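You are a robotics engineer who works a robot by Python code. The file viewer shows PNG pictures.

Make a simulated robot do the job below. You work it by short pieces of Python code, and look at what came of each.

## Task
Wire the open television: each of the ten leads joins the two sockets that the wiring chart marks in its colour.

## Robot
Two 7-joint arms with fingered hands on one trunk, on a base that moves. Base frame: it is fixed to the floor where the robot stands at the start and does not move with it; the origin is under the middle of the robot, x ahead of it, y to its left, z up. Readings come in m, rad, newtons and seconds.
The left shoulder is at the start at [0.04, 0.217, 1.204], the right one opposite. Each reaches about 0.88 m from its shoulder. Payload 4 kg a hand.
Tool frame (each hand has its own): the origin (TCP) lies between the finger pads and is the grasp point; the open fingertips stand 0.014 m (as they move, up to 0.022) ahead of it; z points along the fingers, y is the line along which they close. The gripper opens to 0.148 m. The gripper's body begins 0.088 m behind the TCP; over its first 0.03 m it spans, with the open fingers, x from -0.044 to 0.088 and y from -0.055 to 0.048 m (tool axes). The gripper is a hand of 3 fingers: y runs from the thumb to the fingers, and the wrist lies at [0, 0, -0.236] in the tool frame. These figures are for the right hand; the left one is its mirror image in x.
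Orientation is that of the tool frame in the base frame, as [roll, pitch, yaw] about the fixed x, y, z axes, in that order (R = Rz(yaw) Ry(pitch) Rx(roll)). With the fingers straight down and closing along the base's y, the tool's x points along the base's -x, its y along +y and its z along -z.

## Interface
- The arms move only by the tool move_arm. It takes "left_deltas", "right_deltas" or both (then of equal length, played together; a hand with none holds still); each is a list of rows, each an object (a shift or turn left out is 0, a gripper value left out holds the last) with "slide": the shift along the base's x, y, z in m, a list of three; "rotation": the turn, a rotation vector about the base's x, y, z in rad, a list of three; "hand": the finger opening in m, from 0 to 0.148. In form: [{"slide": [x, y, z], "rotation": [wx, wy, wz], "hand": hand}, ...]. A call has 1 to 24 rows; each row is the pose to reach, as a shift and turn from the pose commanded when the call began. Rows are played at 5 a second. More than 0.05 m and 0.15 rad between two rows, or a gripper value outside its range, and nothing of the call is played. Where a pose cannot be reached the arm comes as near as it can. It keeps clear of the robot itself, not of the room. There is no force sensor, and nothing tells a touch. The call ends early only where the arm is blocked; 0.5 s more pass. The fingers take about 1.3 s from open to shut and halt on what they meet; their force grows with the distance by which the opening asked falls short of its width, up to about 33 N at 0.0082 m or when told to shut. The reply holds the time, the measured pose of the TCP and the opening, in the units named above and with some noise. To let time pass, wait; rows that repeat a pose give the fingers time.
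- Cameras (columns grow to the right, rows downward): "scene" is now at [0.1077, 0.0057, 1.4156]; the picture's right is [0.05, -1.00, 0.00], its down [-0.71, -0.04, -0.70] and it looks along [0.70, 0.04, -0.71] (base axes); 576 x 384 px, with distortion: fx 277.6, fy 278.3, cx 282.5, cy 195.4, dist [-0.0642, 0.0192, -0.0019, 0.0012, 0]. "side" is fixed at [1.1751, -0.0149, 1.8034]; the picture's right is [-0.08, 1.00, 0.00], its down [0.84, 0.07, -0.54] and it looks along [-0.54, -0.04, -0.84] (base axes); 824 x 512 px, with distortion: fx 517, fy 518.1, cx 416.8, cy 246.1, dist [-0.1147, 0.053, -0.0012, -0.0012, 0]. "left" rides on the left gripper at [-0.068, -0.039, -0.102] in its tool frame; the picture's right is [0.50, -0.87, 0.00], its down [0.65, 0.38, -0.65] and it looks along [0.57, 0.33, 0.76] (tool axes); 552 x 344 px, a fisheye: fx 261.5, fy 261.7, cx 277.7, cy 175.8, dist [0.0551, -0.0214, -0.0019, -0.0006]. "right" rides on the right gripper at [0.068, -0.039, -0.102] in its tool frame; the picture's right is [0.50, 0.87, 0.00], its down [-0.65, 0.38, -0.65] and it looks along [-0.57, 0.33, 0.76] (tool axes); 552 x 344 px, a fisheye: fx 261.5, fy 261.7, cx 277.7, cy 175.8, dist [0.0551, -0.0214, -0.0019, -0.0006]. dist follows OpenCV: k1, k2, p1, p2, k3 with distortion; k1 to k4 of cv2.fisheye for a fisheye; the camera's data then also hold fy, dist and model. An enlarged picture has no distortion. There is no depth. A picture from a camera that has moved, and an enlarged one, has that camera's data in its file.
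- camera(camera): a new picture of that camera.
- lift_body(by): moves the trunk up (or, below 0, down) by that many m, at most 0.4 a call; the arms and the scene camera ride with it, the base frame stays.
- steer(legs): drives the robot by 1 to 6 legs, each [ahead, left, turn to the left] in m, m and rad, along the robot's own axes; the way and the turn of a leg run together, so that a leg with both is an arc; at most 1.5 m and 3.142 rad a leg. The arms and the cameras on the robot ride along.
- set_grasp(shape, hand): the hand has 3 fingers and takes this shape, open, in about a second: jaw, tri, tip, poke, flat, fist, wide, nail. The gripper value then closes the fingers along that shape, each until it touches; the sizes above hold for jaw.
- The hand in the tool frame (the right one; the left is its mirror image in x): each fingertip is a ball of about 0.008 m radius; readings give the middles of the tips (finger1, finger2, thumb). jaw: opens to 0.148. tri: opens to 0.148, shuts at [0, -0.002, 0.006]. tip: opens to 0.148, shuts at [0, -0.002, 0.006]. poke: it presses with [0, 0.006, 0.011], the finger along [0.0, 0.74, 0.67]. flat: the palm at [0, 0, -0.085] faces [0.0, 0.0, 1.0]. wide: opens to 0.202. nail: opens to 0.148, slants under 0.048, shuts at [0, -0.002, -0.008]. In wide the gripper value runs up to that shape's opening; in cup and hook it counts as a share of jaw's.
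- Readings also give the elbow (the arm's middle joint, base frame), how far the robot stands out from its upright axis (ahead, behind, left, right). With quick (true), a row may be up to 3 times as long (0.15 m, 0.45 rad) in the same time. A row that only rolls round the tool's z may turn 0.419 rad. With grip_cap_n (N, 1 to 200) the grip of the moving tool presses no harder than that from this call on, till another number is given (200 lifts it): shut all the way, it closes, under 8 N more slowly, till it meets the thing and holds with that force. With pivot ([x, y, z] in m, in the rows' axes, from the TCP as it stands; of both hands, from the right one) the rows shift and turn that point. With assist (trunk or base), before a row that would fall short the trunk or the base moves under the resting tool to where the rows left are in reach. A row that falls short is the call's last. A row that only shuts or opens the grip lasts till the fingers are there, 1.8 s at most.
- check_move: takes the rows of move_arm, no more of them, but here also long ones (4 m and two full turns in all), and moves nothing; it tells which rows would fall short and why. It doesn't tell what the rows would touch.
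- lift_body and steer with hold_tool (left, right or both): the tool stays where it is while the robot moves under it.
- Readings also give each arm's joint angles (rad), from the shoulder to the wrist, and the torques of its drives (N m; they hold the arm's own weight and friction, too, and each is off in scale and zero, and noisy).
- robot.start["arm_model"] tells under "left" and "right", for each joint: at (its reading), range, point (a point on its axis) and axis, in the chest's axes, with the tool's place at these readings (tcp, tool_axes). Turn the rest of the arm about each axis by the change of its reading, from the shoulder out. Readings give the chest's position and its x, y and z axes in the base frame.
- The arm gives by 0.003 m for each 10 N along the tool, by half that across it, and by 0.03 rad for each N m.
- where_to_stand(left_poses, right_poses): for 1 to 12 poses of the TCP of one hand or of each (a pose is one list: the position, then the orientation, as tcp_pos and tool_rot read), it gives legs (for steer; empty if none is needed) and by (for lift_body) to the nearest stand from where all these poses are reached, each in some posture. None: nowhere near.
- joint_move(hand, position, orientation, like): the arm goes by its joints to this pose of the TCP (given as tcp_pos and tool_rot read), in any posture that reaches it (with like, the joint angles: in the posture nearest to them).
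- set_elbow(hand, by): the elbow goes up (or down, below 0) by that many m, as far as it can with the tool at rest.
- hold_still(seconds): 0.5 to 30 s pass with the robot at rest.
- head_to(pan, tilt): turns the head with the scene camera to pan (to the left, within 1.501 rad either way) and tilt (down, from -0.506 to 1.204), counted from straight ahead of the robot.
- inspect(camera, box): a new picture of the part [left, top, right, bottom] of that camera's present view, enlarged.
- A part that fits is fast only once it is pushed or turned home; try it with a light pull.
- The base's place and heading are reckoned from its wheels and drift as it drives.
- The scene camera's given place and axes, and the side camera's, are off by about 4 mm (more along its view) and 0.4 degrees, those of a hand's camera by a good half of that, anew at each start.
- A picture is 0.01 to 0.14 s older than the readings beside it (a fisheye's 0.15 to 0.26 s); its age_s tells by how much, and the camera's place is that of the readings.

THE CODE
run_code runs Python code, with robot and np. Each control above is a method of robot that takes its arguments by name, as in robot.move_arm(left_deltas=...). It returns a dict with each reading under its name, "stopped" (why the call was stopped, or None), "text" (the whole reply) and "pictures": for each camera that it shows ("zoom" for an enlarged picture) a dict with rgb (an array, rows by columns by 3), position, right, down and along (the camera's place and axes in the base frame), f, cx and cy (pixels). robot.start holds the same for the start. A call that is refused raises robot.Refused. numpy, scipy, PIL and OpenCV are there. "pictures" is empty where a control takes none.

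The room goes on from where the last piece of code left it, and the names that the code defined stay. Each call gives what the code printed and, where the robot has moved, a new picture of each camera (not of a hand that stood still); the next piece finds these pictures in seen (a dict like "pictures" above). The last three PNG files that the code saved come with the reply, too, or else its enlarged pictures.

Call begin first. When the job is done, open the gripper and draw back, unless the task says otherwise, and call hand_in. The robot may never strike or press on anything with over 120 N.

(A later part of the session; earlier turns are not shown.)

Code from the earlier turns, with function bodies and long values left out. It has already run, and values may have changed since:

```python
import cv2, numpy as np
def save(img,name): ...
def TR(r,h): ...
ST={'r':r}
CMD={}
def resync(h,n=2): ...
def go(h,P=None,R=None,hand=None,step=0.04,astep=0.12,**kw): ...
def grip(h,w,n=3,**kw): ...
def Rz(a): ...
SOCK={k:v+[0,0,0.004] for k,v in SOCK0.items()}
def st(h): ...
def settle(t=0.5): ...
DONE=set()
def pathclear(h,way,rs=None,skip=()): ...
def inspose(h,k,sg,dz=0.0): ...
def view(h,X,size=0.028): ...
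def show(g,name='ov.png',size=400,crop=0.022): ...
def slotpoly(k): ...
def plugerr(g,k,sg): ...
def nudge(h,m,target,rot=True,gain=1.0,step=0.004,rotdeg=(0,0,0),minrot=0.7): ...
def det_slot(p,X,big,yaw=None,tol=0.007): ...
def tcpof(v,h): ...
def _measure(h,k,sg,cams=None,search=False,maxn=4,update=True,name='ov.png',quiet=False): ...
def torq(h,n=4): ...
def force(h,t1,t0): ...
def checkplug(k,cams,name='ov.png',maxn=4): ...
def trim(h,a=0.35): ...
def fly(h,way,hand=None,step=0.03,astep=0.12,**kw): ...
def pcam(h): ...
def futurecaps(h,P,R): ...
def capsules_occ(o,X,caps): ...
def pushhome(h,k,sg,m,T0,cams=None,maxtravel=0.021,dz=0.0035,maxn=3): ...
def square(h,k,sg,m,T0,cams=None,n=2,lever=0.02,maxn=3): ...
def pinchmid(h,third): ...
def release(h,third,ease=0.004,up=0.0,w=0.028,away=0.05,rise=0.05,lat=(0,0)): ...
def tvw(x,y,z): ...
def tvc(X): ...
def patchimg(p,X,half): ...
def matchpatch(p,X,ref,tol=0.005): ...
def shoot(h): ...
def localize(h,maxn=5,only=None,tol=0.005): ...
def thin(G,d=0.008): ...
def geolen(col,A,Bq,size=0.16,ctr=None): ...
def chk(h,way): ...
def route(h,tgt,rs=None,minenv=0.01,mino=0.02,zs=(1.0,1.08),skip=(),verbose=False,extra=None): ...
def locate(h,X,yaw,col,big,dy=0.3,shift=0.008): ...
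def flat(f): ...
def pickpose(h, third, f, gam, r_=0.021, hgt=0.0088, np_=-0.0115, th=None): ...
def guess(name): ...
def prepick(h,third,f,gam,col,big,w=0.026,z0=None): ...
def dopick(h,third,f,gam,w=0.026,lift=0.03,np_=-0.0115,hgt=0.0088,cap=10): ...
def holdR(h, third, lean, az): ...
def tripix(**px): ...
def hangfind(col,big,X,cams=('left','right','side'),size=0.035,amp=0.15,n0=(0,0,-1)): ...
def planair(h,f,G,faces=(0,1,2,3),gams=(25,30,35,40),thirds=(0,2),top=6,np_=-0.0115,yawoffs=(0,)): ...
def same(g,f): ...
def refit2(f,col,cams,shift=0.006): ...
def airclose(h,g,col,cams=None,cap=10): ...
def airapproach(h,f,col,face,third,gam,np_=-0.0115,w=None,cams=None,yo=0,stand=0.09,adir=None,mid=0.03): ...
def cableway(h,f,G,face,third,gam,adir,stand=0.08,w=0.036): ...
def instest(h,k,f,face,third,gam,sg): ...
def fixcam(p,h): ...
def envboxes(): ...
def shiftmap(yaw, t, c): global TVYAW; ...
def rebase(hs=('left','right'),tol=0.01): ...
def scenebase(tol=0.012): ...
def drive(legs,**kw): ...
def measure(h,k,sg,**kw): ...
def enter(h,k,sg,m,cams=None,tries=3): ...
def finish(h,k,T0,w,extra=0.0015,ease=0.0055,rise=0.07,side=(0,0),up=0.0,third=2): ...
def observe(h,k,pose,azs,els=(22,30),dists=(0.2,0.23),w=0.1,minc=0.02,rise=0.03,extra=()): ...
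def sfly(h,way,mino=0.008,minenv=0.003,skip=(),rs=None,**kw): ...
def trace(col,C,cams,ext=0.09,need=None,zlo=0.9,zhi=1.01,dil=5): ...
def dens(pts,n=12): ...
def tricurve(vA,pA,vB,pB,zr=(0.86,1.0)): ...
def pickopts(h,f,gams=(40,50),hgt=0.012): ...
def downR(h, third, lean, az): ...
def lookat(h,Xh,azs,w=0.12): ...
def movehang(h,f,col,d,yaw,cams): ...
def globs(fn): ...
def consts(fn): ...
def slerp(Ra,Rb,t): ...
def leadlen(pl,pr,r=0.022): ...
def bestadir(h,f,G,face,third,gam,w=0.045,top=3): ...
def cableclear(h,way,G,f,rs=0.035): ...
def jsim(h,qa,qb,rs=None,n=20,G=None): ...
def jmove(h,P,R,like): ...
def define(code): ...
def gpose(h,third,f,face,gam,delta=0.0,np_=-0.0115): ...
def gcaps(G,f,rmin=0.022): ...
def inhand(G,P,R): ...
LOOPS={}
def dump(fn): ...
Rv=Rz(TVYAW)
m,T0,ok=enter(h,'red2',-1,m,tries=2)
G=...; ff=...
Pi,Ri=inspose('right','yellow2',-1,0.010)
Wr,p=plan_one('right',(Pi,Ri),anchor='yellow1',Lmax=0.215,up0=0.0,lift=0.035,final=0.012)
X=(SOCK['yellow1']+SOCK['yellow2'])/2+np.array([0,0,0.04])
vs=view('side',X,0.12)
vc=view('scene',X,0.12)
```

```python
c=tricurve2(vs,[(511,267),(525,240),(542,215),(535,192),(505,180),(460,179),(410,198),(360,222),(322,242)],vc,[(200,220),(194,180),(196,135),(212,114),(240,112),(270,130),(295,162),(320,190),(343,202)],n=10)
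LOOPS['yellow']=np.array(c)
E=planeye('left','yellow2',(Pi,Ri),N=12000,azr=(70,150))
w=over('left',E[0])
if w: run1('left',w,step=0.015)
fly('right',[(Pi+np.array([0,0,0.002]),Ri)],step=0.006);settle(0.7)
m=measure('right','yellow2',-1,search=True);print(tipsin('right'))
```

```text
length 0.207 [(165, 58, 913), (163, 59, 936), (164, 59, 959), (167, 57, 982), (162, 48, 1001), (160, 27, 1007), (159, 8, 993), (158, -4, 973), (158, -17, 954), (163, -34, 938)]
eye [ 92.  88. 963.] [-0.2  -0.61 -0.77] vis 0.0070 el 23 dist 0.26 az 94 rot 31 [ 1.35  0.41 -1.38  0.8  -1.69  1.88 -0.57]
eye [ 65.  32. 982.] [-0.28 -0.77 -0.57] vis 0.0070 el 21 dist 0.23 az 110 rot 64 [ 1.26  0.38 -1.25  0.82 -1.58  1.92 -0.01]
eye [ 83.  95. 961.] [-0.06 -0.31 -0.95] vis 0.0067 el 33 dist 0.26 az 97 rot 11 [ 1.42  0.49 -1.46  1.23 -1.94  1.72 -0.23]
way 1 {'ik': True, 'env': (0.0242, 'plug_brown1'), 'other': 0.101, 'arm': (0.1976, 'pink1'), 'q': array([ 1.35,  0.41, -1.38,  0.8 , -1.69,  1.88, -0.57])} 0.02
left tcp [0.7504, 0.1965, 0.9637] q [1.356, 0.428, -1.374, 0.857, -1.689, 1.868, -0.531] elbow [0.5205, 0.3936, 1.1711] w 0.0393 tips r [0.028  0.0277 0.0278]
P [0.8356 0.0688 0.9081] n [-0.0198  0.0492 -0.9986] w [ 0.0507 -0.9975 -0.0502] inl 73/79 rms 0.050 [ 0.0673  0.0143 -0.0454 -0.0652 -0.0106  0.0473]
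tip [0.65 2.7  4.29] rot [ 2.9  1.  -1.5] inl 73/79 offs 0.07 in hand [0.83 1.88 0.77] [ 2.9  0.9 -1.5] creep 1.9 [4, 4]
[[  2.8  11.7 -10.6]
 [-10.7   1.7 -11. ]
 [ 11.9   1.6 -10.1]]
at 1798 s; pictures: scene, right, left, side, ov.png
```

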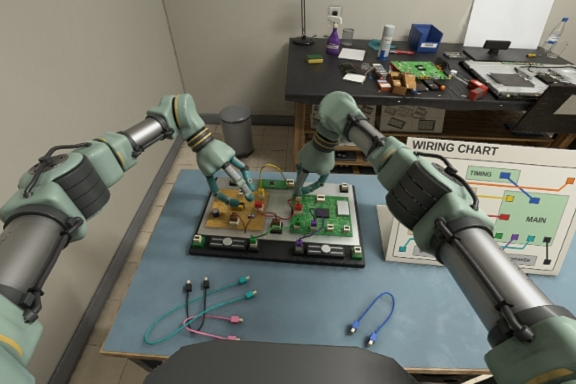

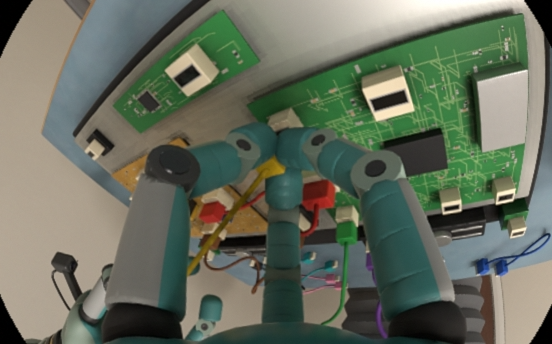

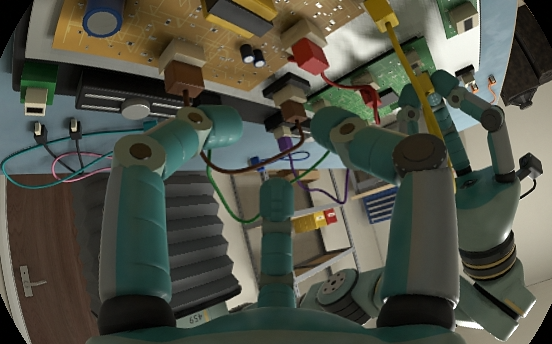

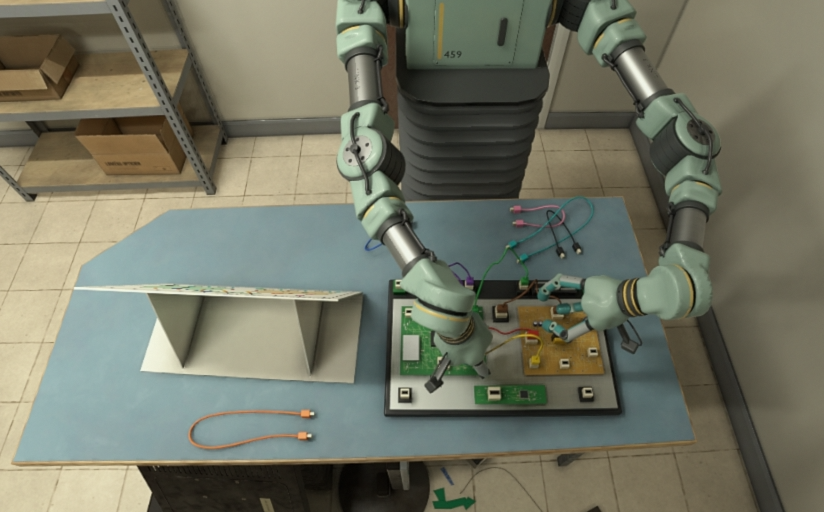

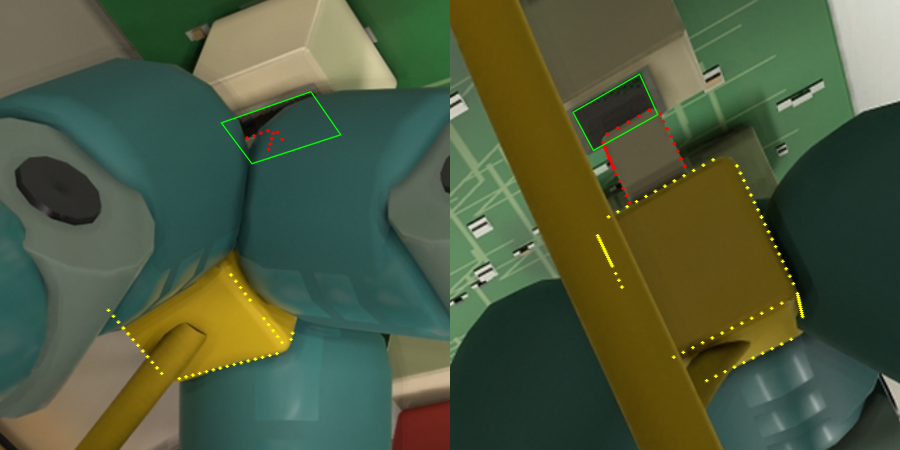

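```python
h='right';m,F=insert(h,'yellow2',-1,m)
```

```text
tip [-0.   -0.56  3.85] rot [ 0.7 -0.  -0.1] inl 75/87 offs 0.11 in hand [-0.03  0.1   0.05] [ 0.4  0.1 -0.1] creep 0.8 [4, 4]
tip [ 0.05  0.59 -1.79] rot [ 3.3 -0.7 -2.4] inl 64/86 offs 0.07 in hand [-0.05  0.53  0.42] [ 2.5 -0.7 -2.3] creep 1.2 [4, 4]
  F [-0.5 -0.5  2.5]
entered
True
tip [-0.15  0.66 -2.16] rot [ 2.5 -0.1 -0.6] inl 57/69 offs 0.08 in hand [-0.39  0.73  1.1 ] [ 1.7 -0.1 -0.4] creep 2.2 [3, 3]
  travel 3.0 lat [0.  0.4] F [-2.  -3.6  7.7]
tip [-0.09  0.4  -2.5 ] rot [ 3.5  0.3 -0.1] inl 53/71 offs 0.05 in hand [ 0.02 -0.01  0.6 ] [1.  0.5 0.6] creep 2.0 [3, 3]
  travel 6.0 lat [0.  0.7] F [ 1.7 -1.7  8.2]
tip [-0.04  0.9  -6.85] rot [ 2.5 -0.2 -3.4] inl 52/74 offs 0.2 in hand [-0.17  0.04 -0.3 ] [-0.9 -0.5 -3.4] creep 1.4 [3, 3]
P [0.8359 0.0667 0.8971] n [ 0.0251  0.0376 -0.9991] w [ 0.0338 -0.9988 -0.0367] inl 59/84 rms 0.054 [-0.0684 -0.0139  0.0491  0.0697  0.0135 -0.0494]
tip [ 1.14  0.45 -6.66] rot [ 2.1 -1.6 -2.5] inl 59/84 offs 0.07 in hand [ 0.82 -0.35 -0.11] [-1.3 -1.9 -2.5] creep 1.4 [3, 3]
  travel 9.0 lat [0.  1.2] F [-0.5 -2.9  7.8]
tip [ 2.37  1.05 -8.29] rot [ 3.5 -6.8 -4.2] inl 49/72 offs 0.01 in hand [0.48 0.34 0.09] [ 1.2 -5.1 -1.7] creep 1.3 [3, 3]
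P [0.8362 0.0668 0.8957] n [ 0.0402  0.0562 -0.9977] w [ 0.0286 -0.9981 -0.055 ] inl 56/84 rms 0.057 [-0.09   -0.0298  0.0647  0.0901  0.0295 -0.0639]
tip [ 1.58  0.68 -8.06] rot [ 3.1 -2.5 -2.8] inl 56/84 offs 0.09 in hand [ 0.29 -0.    0.37] [ 0.9 -0.8 -0.3] creep 1.3 [3, 3]
  travel 12.0 lat [0.  1.3] F [-3.1 -3.2 11.8]
[[  1.5  11.9 -10.2]
 [ -9.8   2.9 -10.7]
 [ 11.3   3.   -9.2]]
at 1817 s; pictures: scene, right, side, ov.png
```

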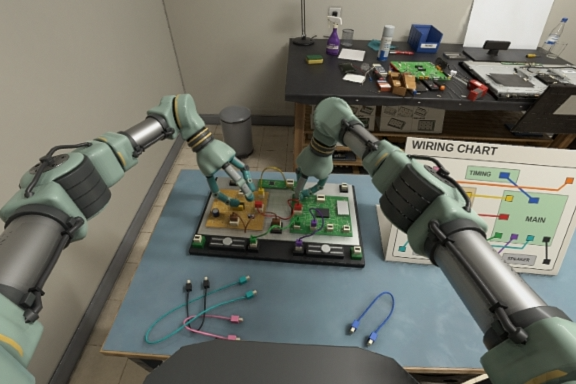

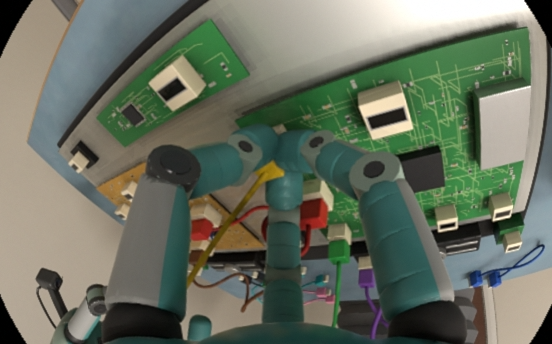

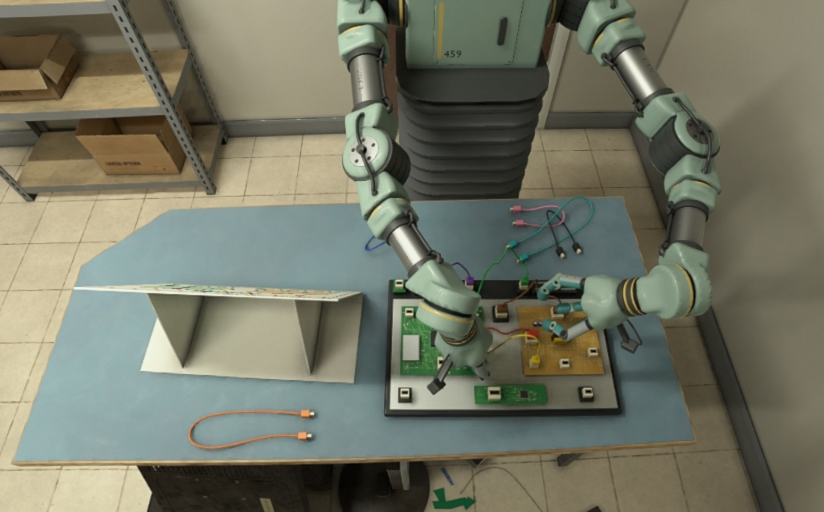

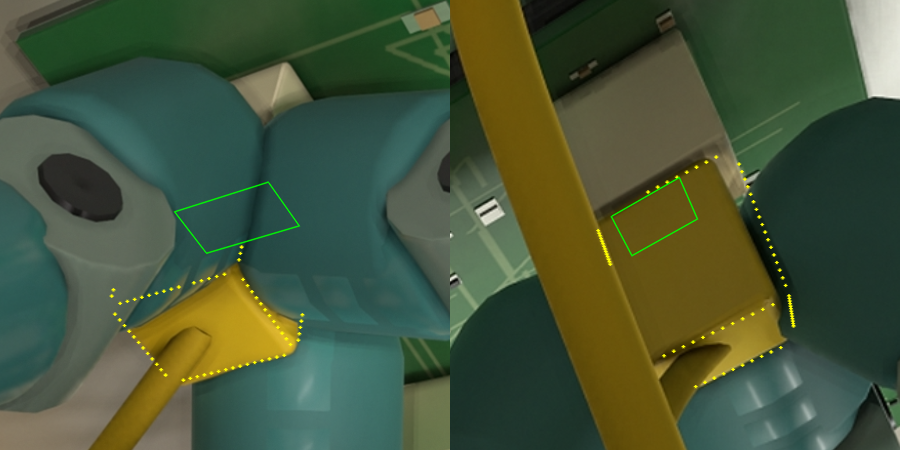

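```python
lastpush(h,T0,15,2)
release(h,'yellow2',0.026)
r=checkplug('yellow2',('right','left'))
```

```text
last [-3.4 -3.7 13.1]
last [-2.  -2.9 14. ]
ease [ 0.5 -1.9  8.5]
yellow2 gap 0.03 mm [-0.12  0.34 -8.17] [0.5 1.  0.7] inl 109/133
at 1829 s; pictures: scene, right, side, ov.png
```

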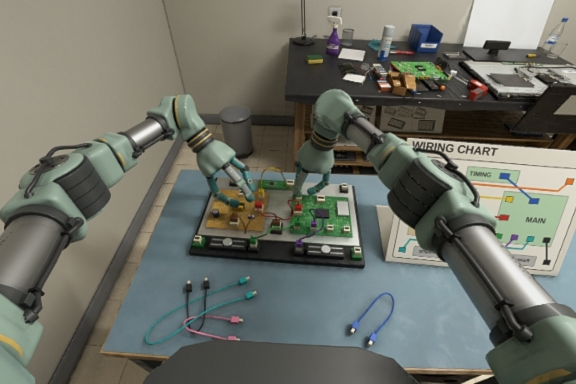

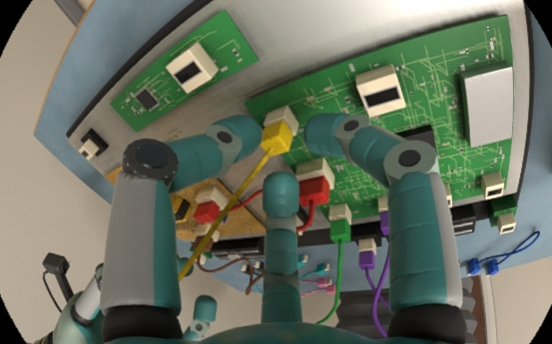

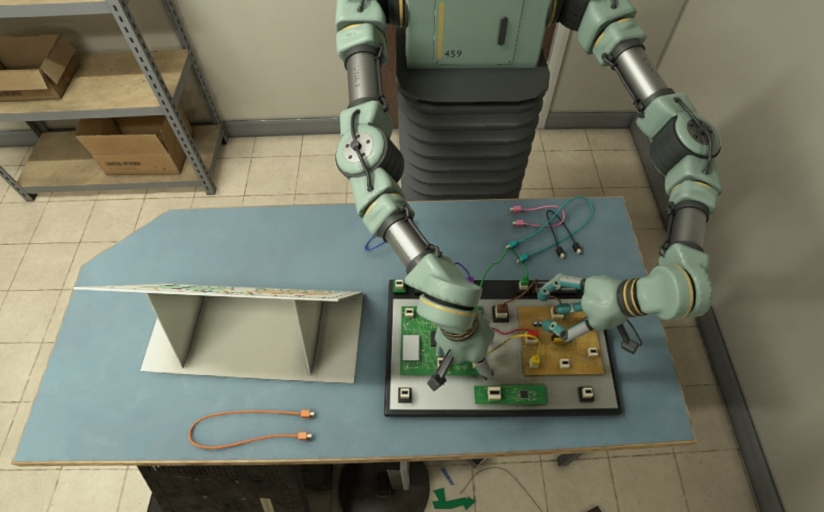

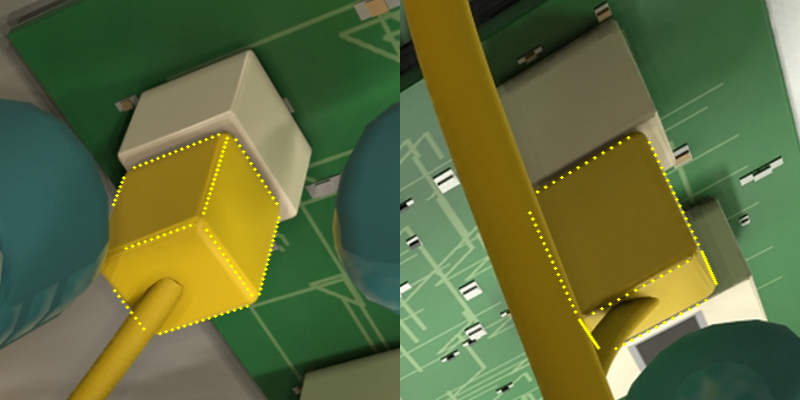

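```python
go('right',CMD['right'][0]+Rv@np.array([0,-0.008,0.015]),hand=0.04,step=0.006)
go('right',CMD['right'][0]+Rv@np.array([-0.03,-0.04,0.06]),step=0.012);settle(0.5);trim('right')
go('left',CMD['left'][0]+Rv@np.array([-0.02,0.08,0.08]),step=0.015)
W,p=plan_one('right',(CMD['right'][0]+Rv@np.array([-0.14,-0.06,0.08]),CMD['right'][1]),up0=0.02,lift=0)
if p<0.1: run1('right',W,step=0.02)
X=tvw(130,0,0)[:2] if False else (SOCK['yellow1']+SOCK['yellow2'])/2+np.array([0,0,0.04])
vs=view('side',X,0.13);vc=view('scene',X,0.13);save(vs['rgb'],'a.png');save(vc['rgb'],'b.png')
for k in ('blue1','blue2','orange1','orange2','pink1','pink2'): sockopts(k,DONE,gams=(12,20,28,36))
```

```text
right roll 0 penalty 0.00 {'other': 0.223, 'loops': 0.064, 'env': 0.046, 'mg': 0.49, 'q': array([ 1.5,  0.7, -1.3,  1.8,  2.4, -2. , -1.8]), 'arms': 0.303, 'armenv': 0.093} 0
right tcp [0.6771, -0.0626, 1.0832] q [1.534, 0.656, -1.262, 1.812, 2.381, -2.011, -1.794] elbow [0.5701, -0.3652, 1.2366] w 0.0418 tips r [0.0281 0.0282 0.0282]
blue1 l az  94   g12 0.66  9.7 main          g20 0.66  7.7 main          g28 0.65  5.7 yellow2       g36 0.65 -0.1 yellow2     
blue1 l az   4   g12 0.74  9.2 main          g20 0.77  6.9 main          g28 0.80  4.7 main          g36 0.83  2.5 main        
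blue1 l az -85   g12 0.71  9.7 main          g20 0.73  6.6 can           g28 0.74 -24.2 chart         g36 0.76 -44.1 chart       
blue1 l az-175   g12 ok   9.2 main          g20 ok   6.0 chip          g28 ok   1.6 chip          g36 ok  -3.7 chip        
blue1 r az  94   g12 0.65  9.7 main          g20 0.66  7.7 main          g28 0.68  5.7 yellow2       g36 0.69 -0.1 yellow2     
blue1 r az   4   g12 0.69  9.2 main          g20 0.72  6.9 main          g28 0.75  4.7 main          g36 0.78  2.5 main        
blue1 r az -85   g12 ok   9.7 main          g20 ok   6.6 can           g28 ok  -24.2 chart         g36 ok  -44.1 chart       
blue1 r az-175   g12 ok   9.2 main          g20 ok   6.0 chip          g28 ok   1.6 chip          g36 ok  -3.7 chip        
blue2 l az  94   g12 0.70  9.7 timing        g20 0.69  7.7 timing        g28 0.69  5.8 timing        g36 0.69  2.7 timing      
blue2 l az   4   g12 0.77  9.2 timing        g20 0.80  6.9 timing        g28 0.83  4.7 timing        g36 0.86  2.5 timing      
blue2 l az -85   g12 0.73  9.7 timing        g20 0.74  7.7 timing        g28 0.75  5.8 timing        g36 0.77  2.7 timing      
blue2 l az-175   g12 0.65  9.2 timing        g20 ok   6.9 timing        g28 ok   4.7 timing        g36 ok   2.7 timing      
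blue2 r az  94   g12 0.74  9.7 timing        g20 0.75  7.7 timing        g28 0.77  5.8 timing        g36 0.78  2.7 timing      
blue2 r az   4   g12 0.77  9.2 timing        g20 0.80  6.9 timing        g28 0.83  4.7 timing        g36 0.86  2.5 timing      
blue2 r az -85   g12 0.70  9.7 timing        g20 0.69  7.7 timing        g28 0.69  5.8 timing        g36 0.68  2.7 timing      
blue2 r az-175   g12 0.66  9.2 timing        g20 ok   6.9 timing        g28 ok   4.7 timing        g36 ok   2.7 timing      
orange1 l az  94   g12 ok   9.7 trafo         g20 ok   7.7 power         g28 0.64  5.8 power         g36 0.64  2.7 power       
orange1 l az   4   g12 0.69  9.2 power         g20 0.72  6.9 power         g28 0.75  4.7 power         g36 0.79  2.6 power       
orange1 l az -85   g12 0.64  9.7 trafo         g20 0.65  7.4 yellow1       g28 0.65  2.7 yellow1       g36 0.67 -2.2 yellow1     
orange1 l az-175   g12 ok  -2.4 trafo         g20 ok  -7.8 trafo         g28 ok  -10.5 trafo         g36 ok  -15.6 trafo       
orange1 r az  94   g12 0.76  9.7 trafo         g20 0.78  7.7 power         g28 0.80  5.8 power         g36 0.82  2.7 power       
orange1 r az   4   g12 0.78  9.2 power         g20 0.80  6.9 power         g28 0.83  4.7 power         g36 0.86  2.6 power       
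orange1 r az -85   g12 0.70  9.7 trafo         g20 0.68  7.4 yellow1       g28 0.67  2.7 yellow1       g36 0.67 -2.2 yellow1     
orange1 r az-175   g12 0.68 -2.4 trafo         g20 0.65 -7.8 trafo         g28 ok  -10.5 trafo         g36 ok  -15.6 trafo       
orange2 l az  94   g12 0.74 16.7 plate         g20 0.73 14.7 plate         g28 0.72 12.8 plate         g36 0.72  9.7 plate       
orange2 l az   4   g12 0.82 16.2 plate         g20 0.85 13.9 plate         g28 0.88 11.7 plate         g36 0.91  9.3 plate       
orange2 l az -85   g12 0.79 14.2 chart         g20 0.81  5.8 chart         g28 0.83  4.7 chart         g36 0.85  7.8 chart       
orange2 l az-175   g12 0.71 15.4 main          g20 0.69 11.5 main          g28 0.66  6.7 main          g36 0.64  1.3 main        
orange2 r az  94   g12 0.69 16.7 plate         g20 0.69 14.7 plate         g28 0.70 12.8 plate         g36 0.72  9.7 plate       
orange2 r az   4   g12 0.73 16.2 plate         g20 0.77 13.9 plate         g28 0.80 11.7 plate         g36 0.83  9.3 plate       
orange2 r az -85   g12 0.67 14.2 chart         g20 0.67  5.8 chart         g28 0.67  4.7 chart         g36 0.68  7.8 chart       
orange2 r az-175   g12 ok  15.4 main          g20 ok  11.5 main          g28 ok   6.7 main          g36 ok   1.3 main        
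pink1 l az  94   g12 ok   9.7 power         g20 ok   7.7 power         g28 ok   5.8 power         g36 ok   3.9 power       
pink1 l az   4   g12 0.67  9.2 power         g20 0.70  6.9 power         g28 0.73  4.7 power         g36 0.76  1.3 power       
pink1 l az -85   g12 ok   8.3 trafo         g20 ok   6.8 trafo         g28 ok   5.8 power         g36 ok   2.7 power       
pink1 l az-175   g12 ok   6.7 cap           g20 ok   2.4 cap           g28 ok  -2.3 cap           g36 ok  -8.7 cap         
pink1 r az  94   g12 0.77  9.7 power         g20 0.80  7.7 power         g28 0.82  5.8 power         g36 0.84  3.9 power       
pink1 r az   4   g12 0.79  9.2 power         g20 0.82  6.9 power         g28 0.84  4.7 power         g36 0.87  1.3 power       
pink1 r az -85   g12 0.71  8.3 trafo         g20 0.69  6.8 trafo         g28 0.68  5.8 power         g36 0.67  2.7 power       
pink1 r az-175   g12 0.69  6.7 cap           g20 0.67  2.4 cap           g28 0.65 -2.3 cap           g36 ok  -8.7 cap         
pink2 l az  94   g12 0.69 16.7 plate         g20 0.69 14.7 plate         g28 0.70 12.8 plate         g36 0.70  9.7 plate       
pink2 l az   4   g12 0.74 16.2 plate         g20 0.78 13.9 plate         g28 0.81 11.7 plate         g36 0.84  9.3 plate       
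pink2 l az -85   g12 0.69 16.7 plate         g20 0.69 14.7 plate         g28 0.70 12.8 plate         g36 0.71  9.7 plate       
pink2 l az-175   g12 ok  15.5 power         g20 ok  11.6 power         g28 ok   6.7 power         g36 ok   1.3 power       
pink2 r az  94   g12 0.82 16.7 plate         g20 0.84 14.7 plate         g28 0.86 12.8 plate         g36 0.88  9.7 plate       
pink2 r az   4   g12 0.84 16.2 plate         g20 0.87 13.9 plate         g28 0.90 11.7 plate         g36 0.93  9.3 plate       
pink2 r az -85   g12 0.76 16.7 plate         g20 0.75 14.7 plate         g28 0.74 12.8 plate         g36 0.73  9.7 plate       
pink2 r az-175   g12 0.74 15.5 power         g20 0.72 11.6 power         g28 0.69  6.7 power         g36 0.68  1.3 power
at 1846 s; pictures: scene, right, left, side, a.png, b.png
```

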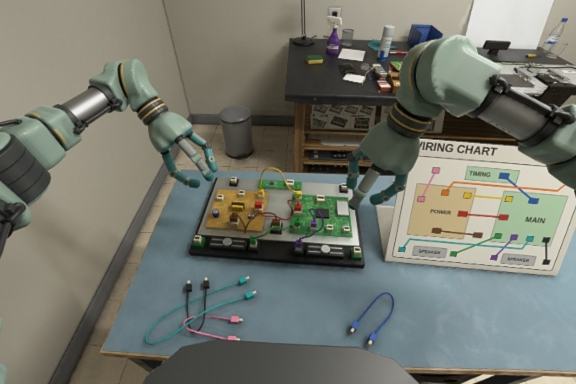

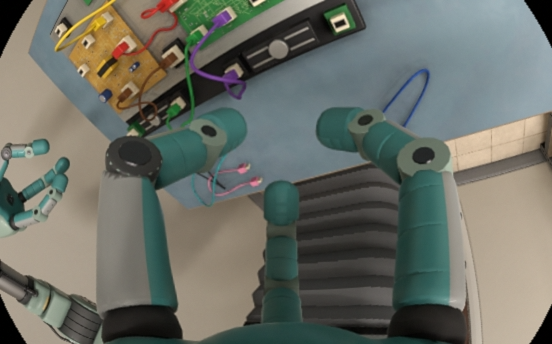

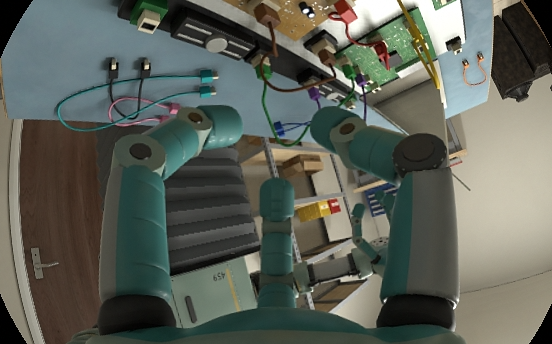

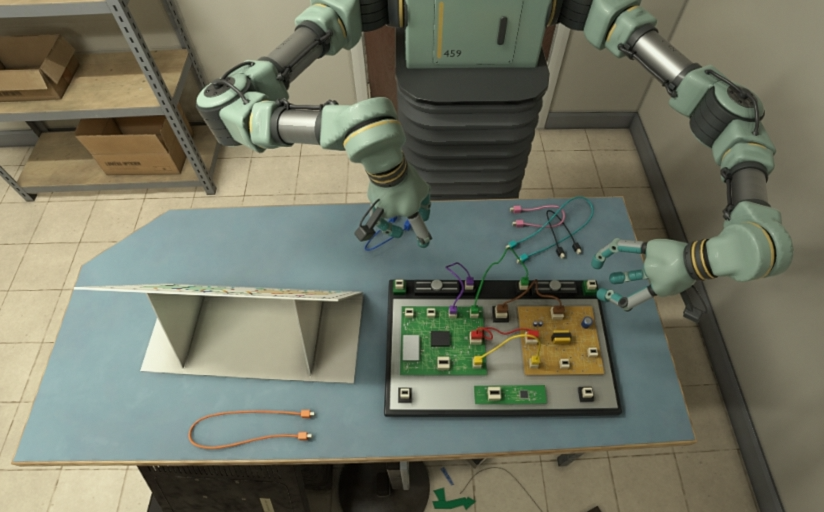

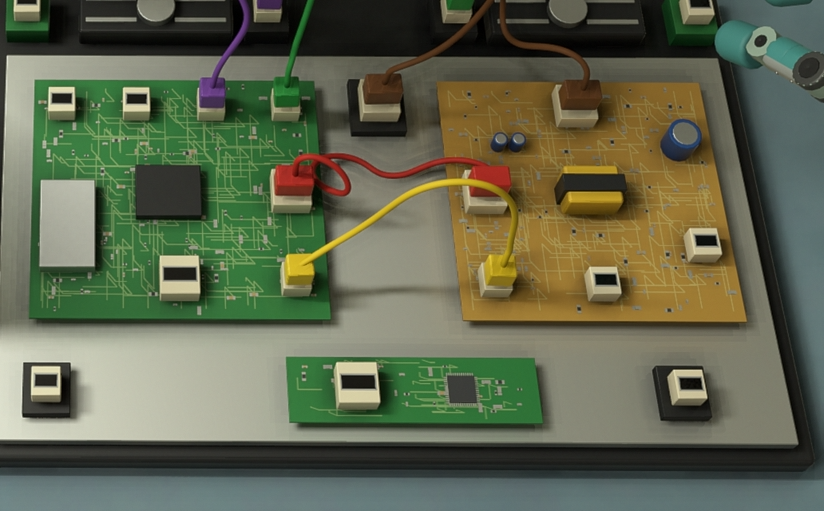

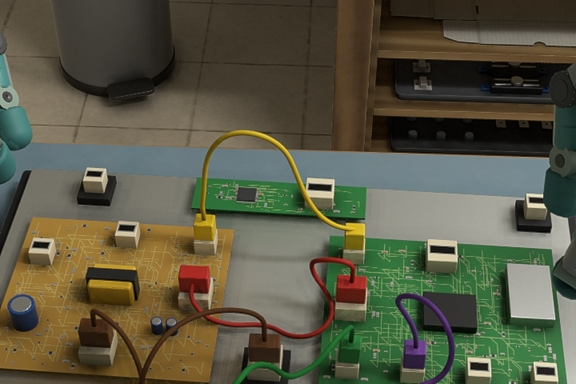

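```python
c=tricurve2(vs,[(300,261),(340,241),(380,215),(415,192),(450,182),(485,186),(510,205),(514,230),(503,261)],vc,[(355,231),(335,223),(312,203),(297,172),(278,145),(250,132),(222,138),(206,165),(204,222)],n=10)
LOOPS['yellow']=np.array(c)
define('''
def looptab(h,k,azw,gams=(16,20,24,28),thirds=(0,2),rs=0.013):
    fs=dict(P=SOCK[k],R=sockR(1),D=DIM[BIG[k]]);fc=min(range(4),key=lambda fc:-(gpose(h,2,fs,fc,0)[1]@fdirs(h)[2])@dirv(np.radians(azw),0))
    for third in thirds:
        for gm in gams:
            P,R=gpose(h,third,fs,fc,np.radians(gm),0);hc=handcaps(h,P,R,[rs]*3);S=[q for q in iksols(h,P,R,False) if np.sign(q[5])==(1 if h=='left' else -1) and elbowz(h,q)[2]>1.1]
            lc={n:round(capclear(hc,[(L[i],L[i+1],0.002) for i in range(len(L)-1)])*1000) for n,L in LOOPS.items()}
            print(h,k,azw,'third',third,'g',gm,envclear(hc,skip=(k,)),{n:v for n,v in lc.items() if v<25},(S[0].round(1),round(margin(h,S[0]),2),envclear(armcaps(h,S[0]))) if S else None)
''')
looptab('left','blue2',-175);looptab('right','blue1',-175,gams=(14,20));looptab('right','blue1',-85,gams=(12,17));looptab('right','blue2',-175,gams=(20,24))
```

```text
length 0.221 [(163, -47, 910), (159, -30, 924), (156, -17, 942), (157, -8, 963), (156, 1, 984), (156, 18, 998), (159, 38, 993), (159, 50, 974), (164, 55, 955), (164, 56, 932), (163, 58, 910)]
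left blue2 -175 third 0 g 16 (0.0081, 'timing') {'yellow': -10} (array([ 1.4, -0.1, -1.8,  0.5, -2. ,  1.3,  1.3]), 0.28, (0.1695, 'plug_yellow2'))
left blue2 -175 third 0 g 20 (0.0065, 'timing') {'red': 21, 'yellow': -8} (array([ 1.5, -0. , -1.8,  0.7, -2.1,  1.3,  1.5]), 0.36, (0.1633, 'plug_red2'))
left blue2 -175 third 0 g 24 (0.005, 'timing') {'red': 19, 'yellow': -10} (array([ 1.5, -0. , -1.9,  0.8, -2. ,  1.2,  1.7]), 0.4, (0.1563, 'plug_red2'))
left blue2 -175 third 0 g 28 (0.0035, 'timing') {'red': 17, 'yellow': -14} (array([ 1.3,  0.1, -1.4,  1. , -2.7,  1.4,  1.6]), 0.2, (0.1485, 'plug_red2'))
left blue2 -175 third 2 g 16 (0.0081, 'timing') {'yellow': -10} (array([ 1.5, -0.1, -1.9,  0.5, -1.9,  1.3, -2.9]), 0.11, (0.1696, 'plug_yellow2'))
left blue2 -175 third 2 g 20 (0.0065, 'timing') {'red': 21, 'yellow': -8} (array([ 1.5, -0. , -1.9,  0.7, -2. ,  1.2, -2.7]), 0.32, (0.1634, 'plug_red2'))
left blue2 -175 third 2 g 24 (0.005, 'timing') {'red': 19, 'yellow': -10} (array([ 1.5,  0. , -1.9,  0.8, -2.1,  1.2, -2.5]), 0.4, (0.1563, 'plug_red2'))
left blue2 -175 third 2 g 28 (0.0035, 'timing') {'red': 17, 'yellow': -14} (array([ 1.5,  0. , -1.9,  1. , -2.2,  1.1, -2.4]), 0.44, (0.1485, 'plug_red2'))
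right blue1 -175 third 0 g 14 (0.007, 'chip') {} (array([ 1.3,  0.2, -1.4,  1.2,  1.6, -1.7, -0.6]), 0.64, (0.0837, 'chart'))
right blue1 -175 third 0 g 20 (0.0044, 'chip') {} (array([ 1.2,  0.3, -1.2,  1.3,  1.4, -1.8, -0.6]), 0.67, (0.0883, 'chart'))
right blue1 -175 third 2 g 14 (0.007, 'chip') {} (array([ 1.5,  0.2, -1.8,  1.2,  1.8, -1.4,  1.4]), 0.64, (0.0879, 'chart'))
right blue1 -175 third 2 g 20 (0.0044, 'chip') {} (array([ 1.5,  0.3, -1.7,  1.3,  1.6, -1.4,  1.6]), 0.69, (0.0933, 'chart'))
right blue1 -85 third 0 g 12 (0.0097, 'main') {} (array([ 1.2,  0.1, -1. ,  0.7,  1.7, -1.9, -2.6]), 0.44, (0.0306, 'chart'))
right blue1 -85 third 0 g 17 (0.0069, 'can') {} (array([ 1.2,  0.2, -0.9,  0.7,  1.8, -1.8, -2.6]), 0.39, (0.0123, 'chart'))
right blue1 -85 third 2 g 12 (0.0097, 'main') {} (array([ 1.4,  0.2, -1.4,  0.7,  2. , -1.6, -0.5]), 0.58, (0.0296, 'chart'))
right blue1 -85 third 2 g 17 (0.0069, 'can') {} (array([ 1.4,  0.2, -1.5,  0.7,  2.1, -1.6, -0.6]), 0.62, (0.0113, 'chart'))
right blue2 -175 third 0 g 20 (0.0065, 'timing') {'red': 21, 'yellow': -8} (array([ 1.3, -0.1, -1.2,  0.6,  1.3, -1.5, -0.9]), 0.26, (0.1524, 'chart'))
right blue2 -175 third 0 g 24 (0.005, 'timing') {'red': 19, 'yellow': -10} (array([ 1.2, -0.1, -1.1,  0.7,  1.2, -1.6, -0.8]), 0.31, (0.1439, 'chart'))
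right blue2 -175 third 2 g 20 (0.0065, 'timing') {'red': 21, 'yellow': -8} (array([ 1.4, -0.1, -1.7,  0.6,  1.7, -1.4,  1.2]), 0.27, (0.1536, 'chart'))
right blue2 -175 third 2 g 24 (0.005, 'timing') {'red': 19, 'yellow': -10} (array([ 1.5, -0.1, -1.8,  0.7,  1.7, -1.3,  1.3]), 0.33, (0.1486, 'chart'))
at 1846 s; pictures: none, as the robot has not moved
```

```python
for n in ('blueA','blueB'):
    print(n);o=pickopts('right',guess(n),gams=(42,50,60,68),hgt=0.013)
```

```text
blueA
right 0 42 (0.0632, 'chartbk') (array([ 0.86,  0.88, -1.25,  1.82,  2.48, -1.77, -0.05]), (0.0683, 'chartbk'))
right 0 50 (0.0868, 'chartbk') (array([ 0.89,  0.9 , -1.26,  1.95,  2.33, -1.73,  0.06]), (0.092, 'chartbk'))
right 0 60 (0.0966, 'frame') (array([ 1.33,  0.9 , -1.83,  2.09,  2.11, -1.32,  0.03]), (0.128, 'chartbk'))
right 0 68 (0.1014, 'frame') (array([ 1.33,  0.89, -1.82,  2.2 ,  1.93, -1.36,  0.25]), (0.1594, 'chartbk'))
right 2 42 (0.0632, 'chartbk') (array([ 0.86,  0.88, -1.25,  1.82,  2.48, -1.77,  2.04]), (0.0684, 'chartbk'))
right 2 50 (0.0868, 'chartbk') (array([ 0.88,  0.9 , -1.26,  1.95,  2.33, -1.73,  2.15]), (0.092, 'chartbk'))
right 2 60 (0.0966, 'frame') (array([ 1.32,  0.9 , -1.83,  2.09,  2.11, -1.32,  2.13]), (0.128, 'chartbk'))
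right 2 68 (0.1014, 'frame') (array([ 1.33,  0.89, -1.82,  2.2 ,  1.93, -1.36,  2.34]), (0.1594, 'chartbk'))
blueB
right 0 42 (0.0613, 'chartbk') (array([ 0.84,  0.84, -1.21,  1.82,  2.4 , -1.65,  0.03]), (0.0665, 'chartbk'))
right 0 50 (0.0696, 'frame') (array([ 0.88,  0.85, -1.23,  1.93,  2.25, -1.63,  0.16]), (0.0898, 'chartbk'))
right 0 60 (0.0747, 'frame') (array([ 1.33,  0.84, -1.82,  2.06,  2.06, -1.22,  0.17]), (0.1256, 'chartbk'))
right 0 68 (0.0794, 'frame') (array([ 1.34,  0.81, -1.82,  2.15,  1.89, -1.29,  0.41]), (0.1535, 'chart'))
right 2 42 (0.0613, 'chartbk') (array([ 0.84,  0.84, -1.21,  1.82,  2.4 , -1.65,  2.13]), (0.0665, 'chartbk'))
right 2 50 (0.0696, 'frame') (array([ 0.88,  0.85, -1.23,  1.93,  2.25, -1.63,  2.26]), (0.0898, 'chartbk'))
right 2 60 (0.0747, 'frame') (array([ 1.33,  0.84, -1.82,  2.06,  2.06, -1.22,  2.27]), (0.1256, 'chartbk'))
right 2 68 (0.0794, 'frame') (array([ 1.34,  0.81, -1.81,  2.15,  1.89, -1.29,  2.5 ]), (0.1535, 'chart'))
at 1846 s; pictures: none, as the robot has not moved
```

```python
define('''
def gopick(h,name,third,gam,hgt=0.0088,w=0.026,f=None):
    f=f or guess(name);col=name[:-1];big=col in ('red','blue','brown')
    P,R=pickpose(h,third,flat(f),np.radians(gam),hgt=hgt);pre=P-R[:,2]*0.028+np.array([0,0,0.048])
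    W,p=plan_one(h,(pre,R),up0=0.02,lift=0.04,final=0.0,rs=0.022)
    if p>0.1: return None
    grip(h,w,n=2,grip_cap_n=10)
    if not run1(h,W,step=0.025,astep=0.1): return None
    return prepick(h,third,f,np.radians(gam),col,big,w)
''')
h='right';g=gopick(h,'blueA',0,46,hgt=0.0135,w=0.028)
```

```text
right roll 131 penalty 0.00 {'other': 0.282, 'loops': 0.114, 'env': 0.073, 'mg': 0.17, 'q': array([ 1.5,  0.9, -1.9,  1.9,  2.6, -1.5, -0.2]), 'arms': 0.303, 'armenv': 0.088} 0
right tcp [0.5101, -0.1373, 0.9432] q [1.457, 0.962, -1.833, 1.951, 2.606, -1.485, -0.201] elbow [0.5038, -0.4547, 1.2048] w 0.028 tips r [0.0213 0.0214 0.0217]
route 1 {'ik': True, 'env': (0.0684, 'table'), 'other': 0.3962, 'arm': (0.0861, 'chartbk'), 'q': array([ 1.44,  0.95, -1.83,  1.93,  2.6 , -1.48, -0.21])}
right tcp [0.5104, -0.1351, 0.8999] q [1.396, 0.923, -1.888, 1.892, 2.538, -1.398, -0.298] elbow [0.5111, -0.4452, 1.1854] w 0.028 tips r [0.0213 0.0214 0.0217]
P [ 0.4886 -0.1215  0.8602] n [-0.8853  0.4651 -0.0024] w [-0.0027 -0.0001  1.    ] inl 84/87 rms 0.043
vs first fix [ 3.7351 -1.5927  0.3496]
at 1874 s; pictures: scene, right, side, ov.png
```

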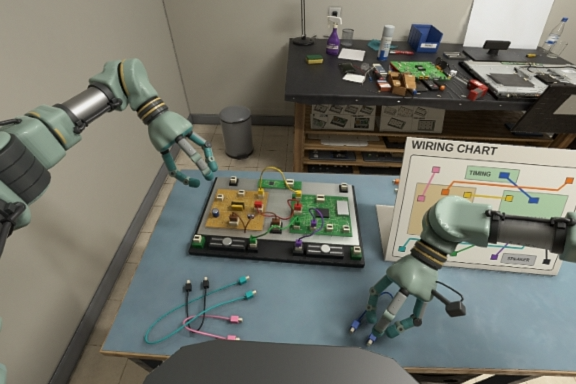

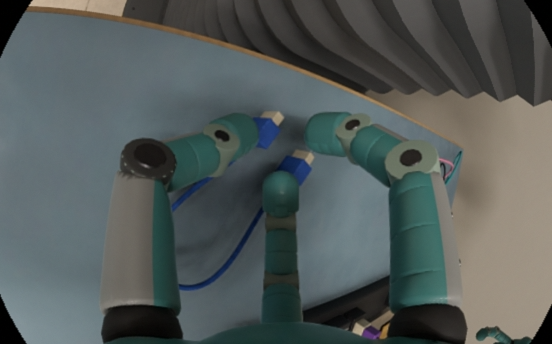

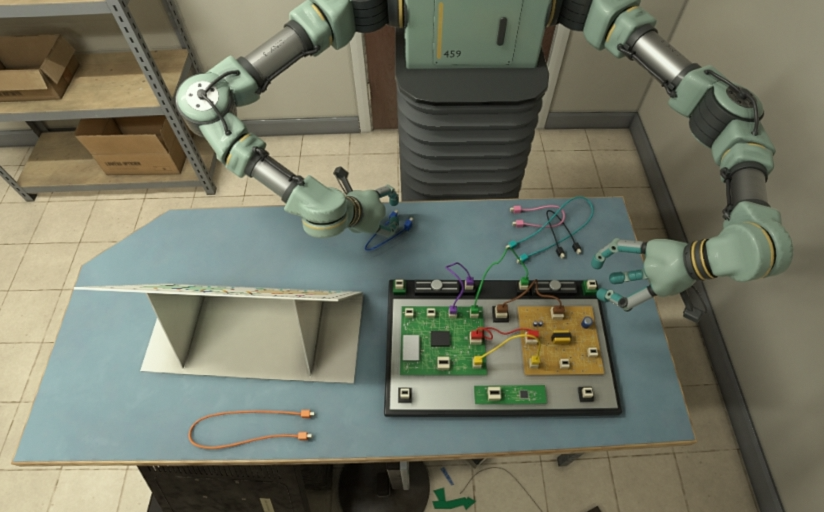

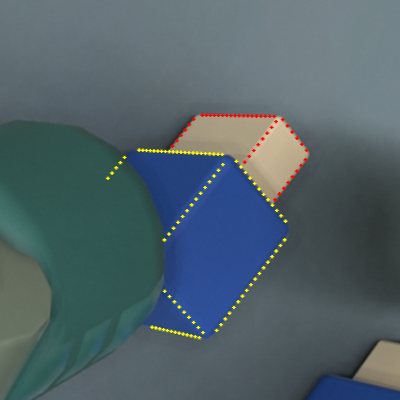

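```python
dopick(h,0,g,np.radians(46),w=0.028,hgt=0.0128,np_=-0.0112);GAP[h]=0;THIRD[h]=0
grip(h,0.0,n=1,grip_cap_n=8);st(h)
P,R=TR(ST['r'],h);save(view('right',P,0.03)['rgb'],'a.png');save(view('scene',P,0.05)['rgb'],'b.png')
```

```text
at grasp [-0.8574 -1.3218 -0.2068]
tips in plug [[-0.7, 16.2, -1.7], [-10.7, 6.0, -8.0], [12.5, 3.8, -9.6]]
right tcp [0.4975, -0.1271, 0.9014] q [1.396, 0.876, -1.885, 1.915, 2.531, -1.44, -0.297] elbow [0.5224, -0.4316, 1.1855] w 0.0136 tips r [0.0081 0.0115 0.0143]
right tcp [0.4975, -0.127, 0.9014] q [1.396, 0.876, -1.885, 1.915, 2.531, -1.44, -0.297] elbow [0.5224, -0.4316, 1.1855] w 0.014 tips r [0.0081 0.0127 0.0143]
at 1884 s; pictures: scene, right, side, a.png, b.png
```

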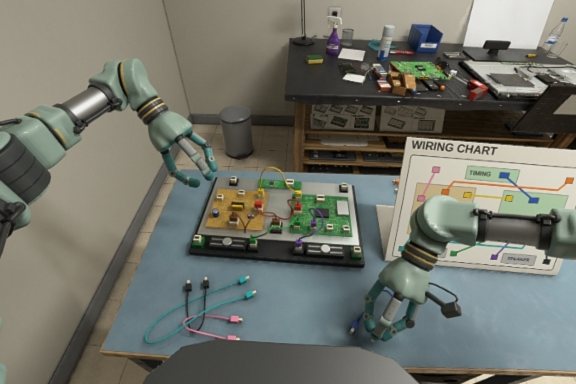

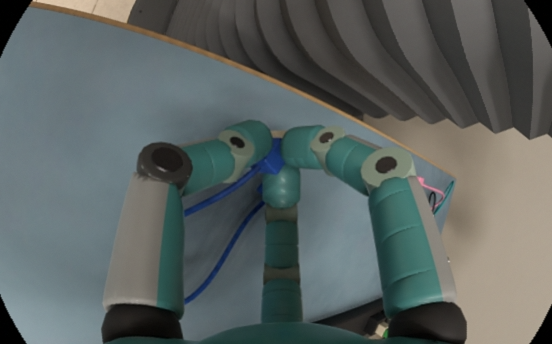

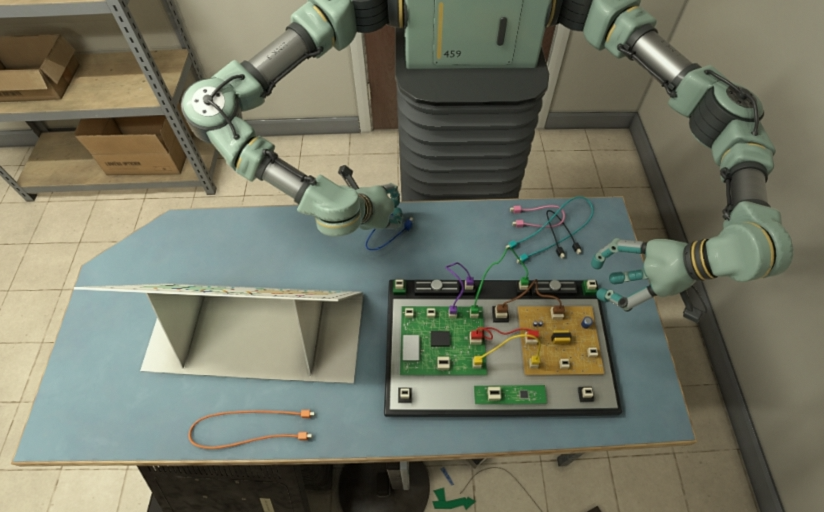

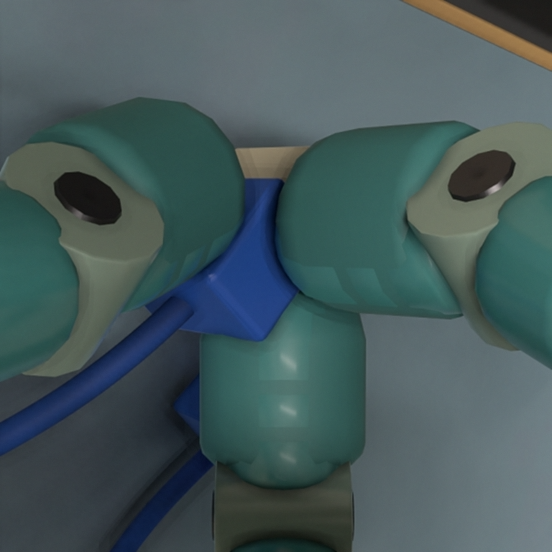

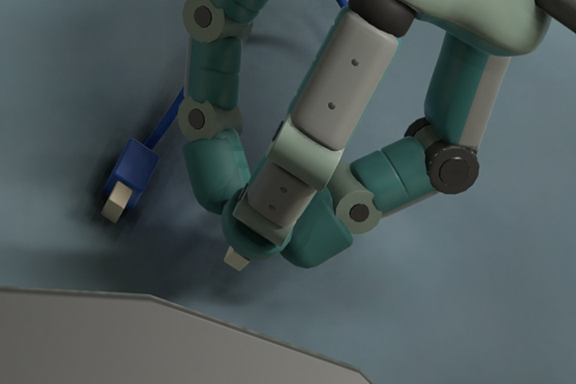

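```python
print({n:round(L[:,2].max(),3) for n,L in LOOPS.items()})
go(h,CMD[h][0]+np.array([0.015,0.01,0.12]),step=0.01);go(h,CMD[h][0]+np.array([0.02,0.01,0.23]),step=0.015);settle(0.5);st(h)
ok=tohang('right',P=(0.66,0.04,1.28));print(ok)
ff=findhang('blue',amp=0.9);print(ff['inl'],ff['n'])
G=hangline('blue',ff,('side','scene'));show(ff,size=300)
gtable('left',ff,G,gams=(18,24,30,36),thirds=(0,))
```

```text
{'green': np.float64(0.978), 'purple': np.float64(0.981), 'brown': np.float64(0.94), 'red': np.float64(0.93), 'yellow': np.float64(0.998)}
!! right None ['right hand out of reach, approached as far as the arm can: row 2 (row 2: joint 5 at its end (1 is at the shoulder); short by 0.003 m and 0.0 rad)']
right tcp [0.513, -0.1158, 1.0469] q [1.567, 0.904, -1.599, 1.979, 2.875, -1.792, 0.082] elbow [0.5212, -0.4376, 1.2286] w 0.0142 tips r [0.0096 0.0127 0.0143]
no hang pose
False
Traceback (most recent call last):
  File "code325", line 4, in <module>
    ff=findhang('blue',amp=0.9);print(ff['inl'],ff['n'])
ValueError: attempt to get argmax of an empty sequence
at 1891 s; pictures: scene, right, side, 4579_zoom.png, 4581_zoom.png
```

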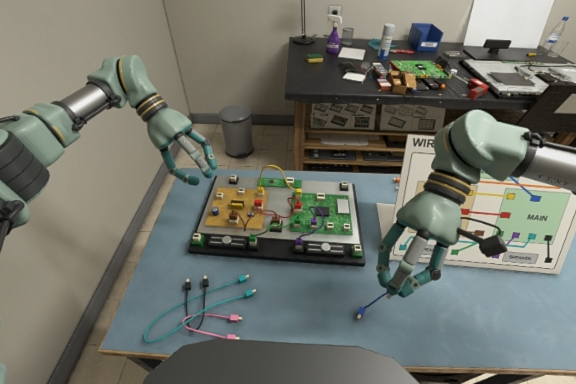

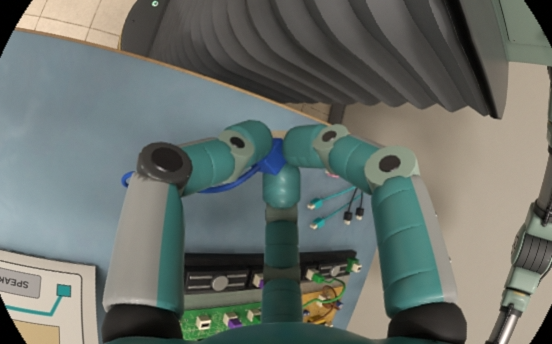

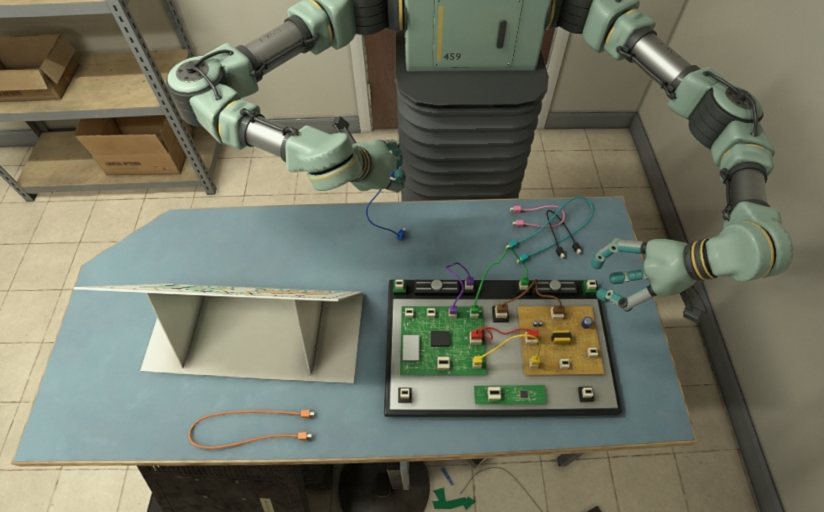

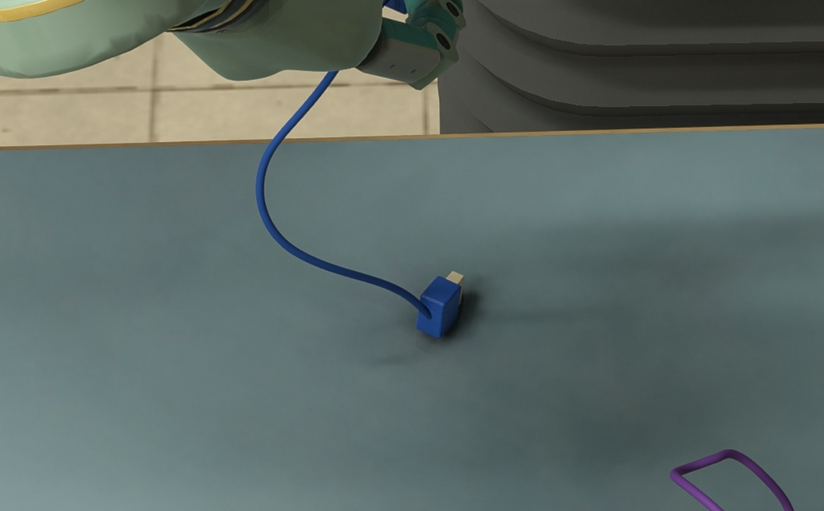

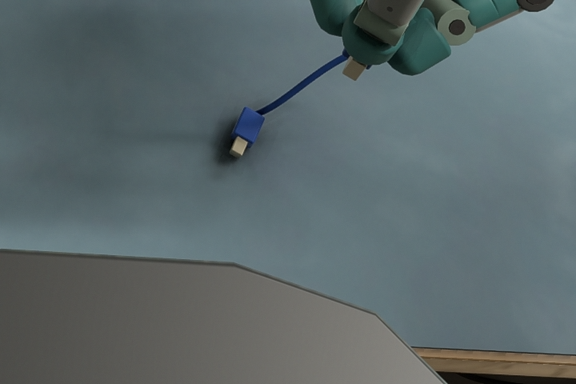

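```python
resync(h)
P0,R0=CMD[h]
way=[(P0+np.array([0.01,0.005,0.0]),Rz(np.radians(-25))@R0),(P0+np.array([0.02,0.02,0.08]),Rz(np.radians(-55))@R0),(P0+np.array([0.04,0.04,0.2]),Rz(np.radians(-65))@R0)]
print(armok(h,way),pathclear(h,way))
if armok(h,way) is not None and run1(h,way,step=0.012):
    ok=tohang('right',P=(0.66,0.04,1.28));print(ok)
```

```text
[ 2.0545  1.0769 -1.4647  2.187   2.6195 -1.3082  1.174 ] {'ik': True, 'env': (0.1507, 'chart'), 'other': 0.3622, 'arm': (0.1557, 'chart'), 'q': array([ 2.06,  1.08, -1.47,  2.19,  2.62, -1.31,  1.17])}
right tcp [0.5539, -0.0757, 1.2462] q [2.039, 1.087, -1.445, 2.204, 2.611, -1.307, 1.183] elbow [0.4492, -0.4871, 1.3279] w 0.0135 tips r [0.0093 0.0127 0.0138]
(100, 0, array([ 1.9321,  0.769 , -1.454 ,  1.9134,  2.3049, -1.0109,  1.2147]))
{'env': (0.1155, 'cap'), 'hands': 0.2634, 'dist': 0, 'arm': (0.2846, 'table'), 'body': 0.183, 'ikleft': True, 'ikright': True, 'L': 0.0, 'th': 0, 'loops': 0.112}
left tcp [0.7266, 0.2745, 1.0421] q [1.506, 0.611, -1.421, 0.958, -1.681, 2.059, -0.616] elbow [0.489, 0.4493, 1.2156] w 0.0393 tips r [0.028  0.0277 0.0278]
right tcp [0.6608, 0.0414, 1.2796] q [1.951, 0.773, -1.461, 1.923, 2.313, -1.004, 1.218] elbow [0.5293, -0.4025, 1.3347] w 0.0142 tips r [0.0073 0.0127 0.0138]
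True
at 1923 s; pictures: scene, right, side
```

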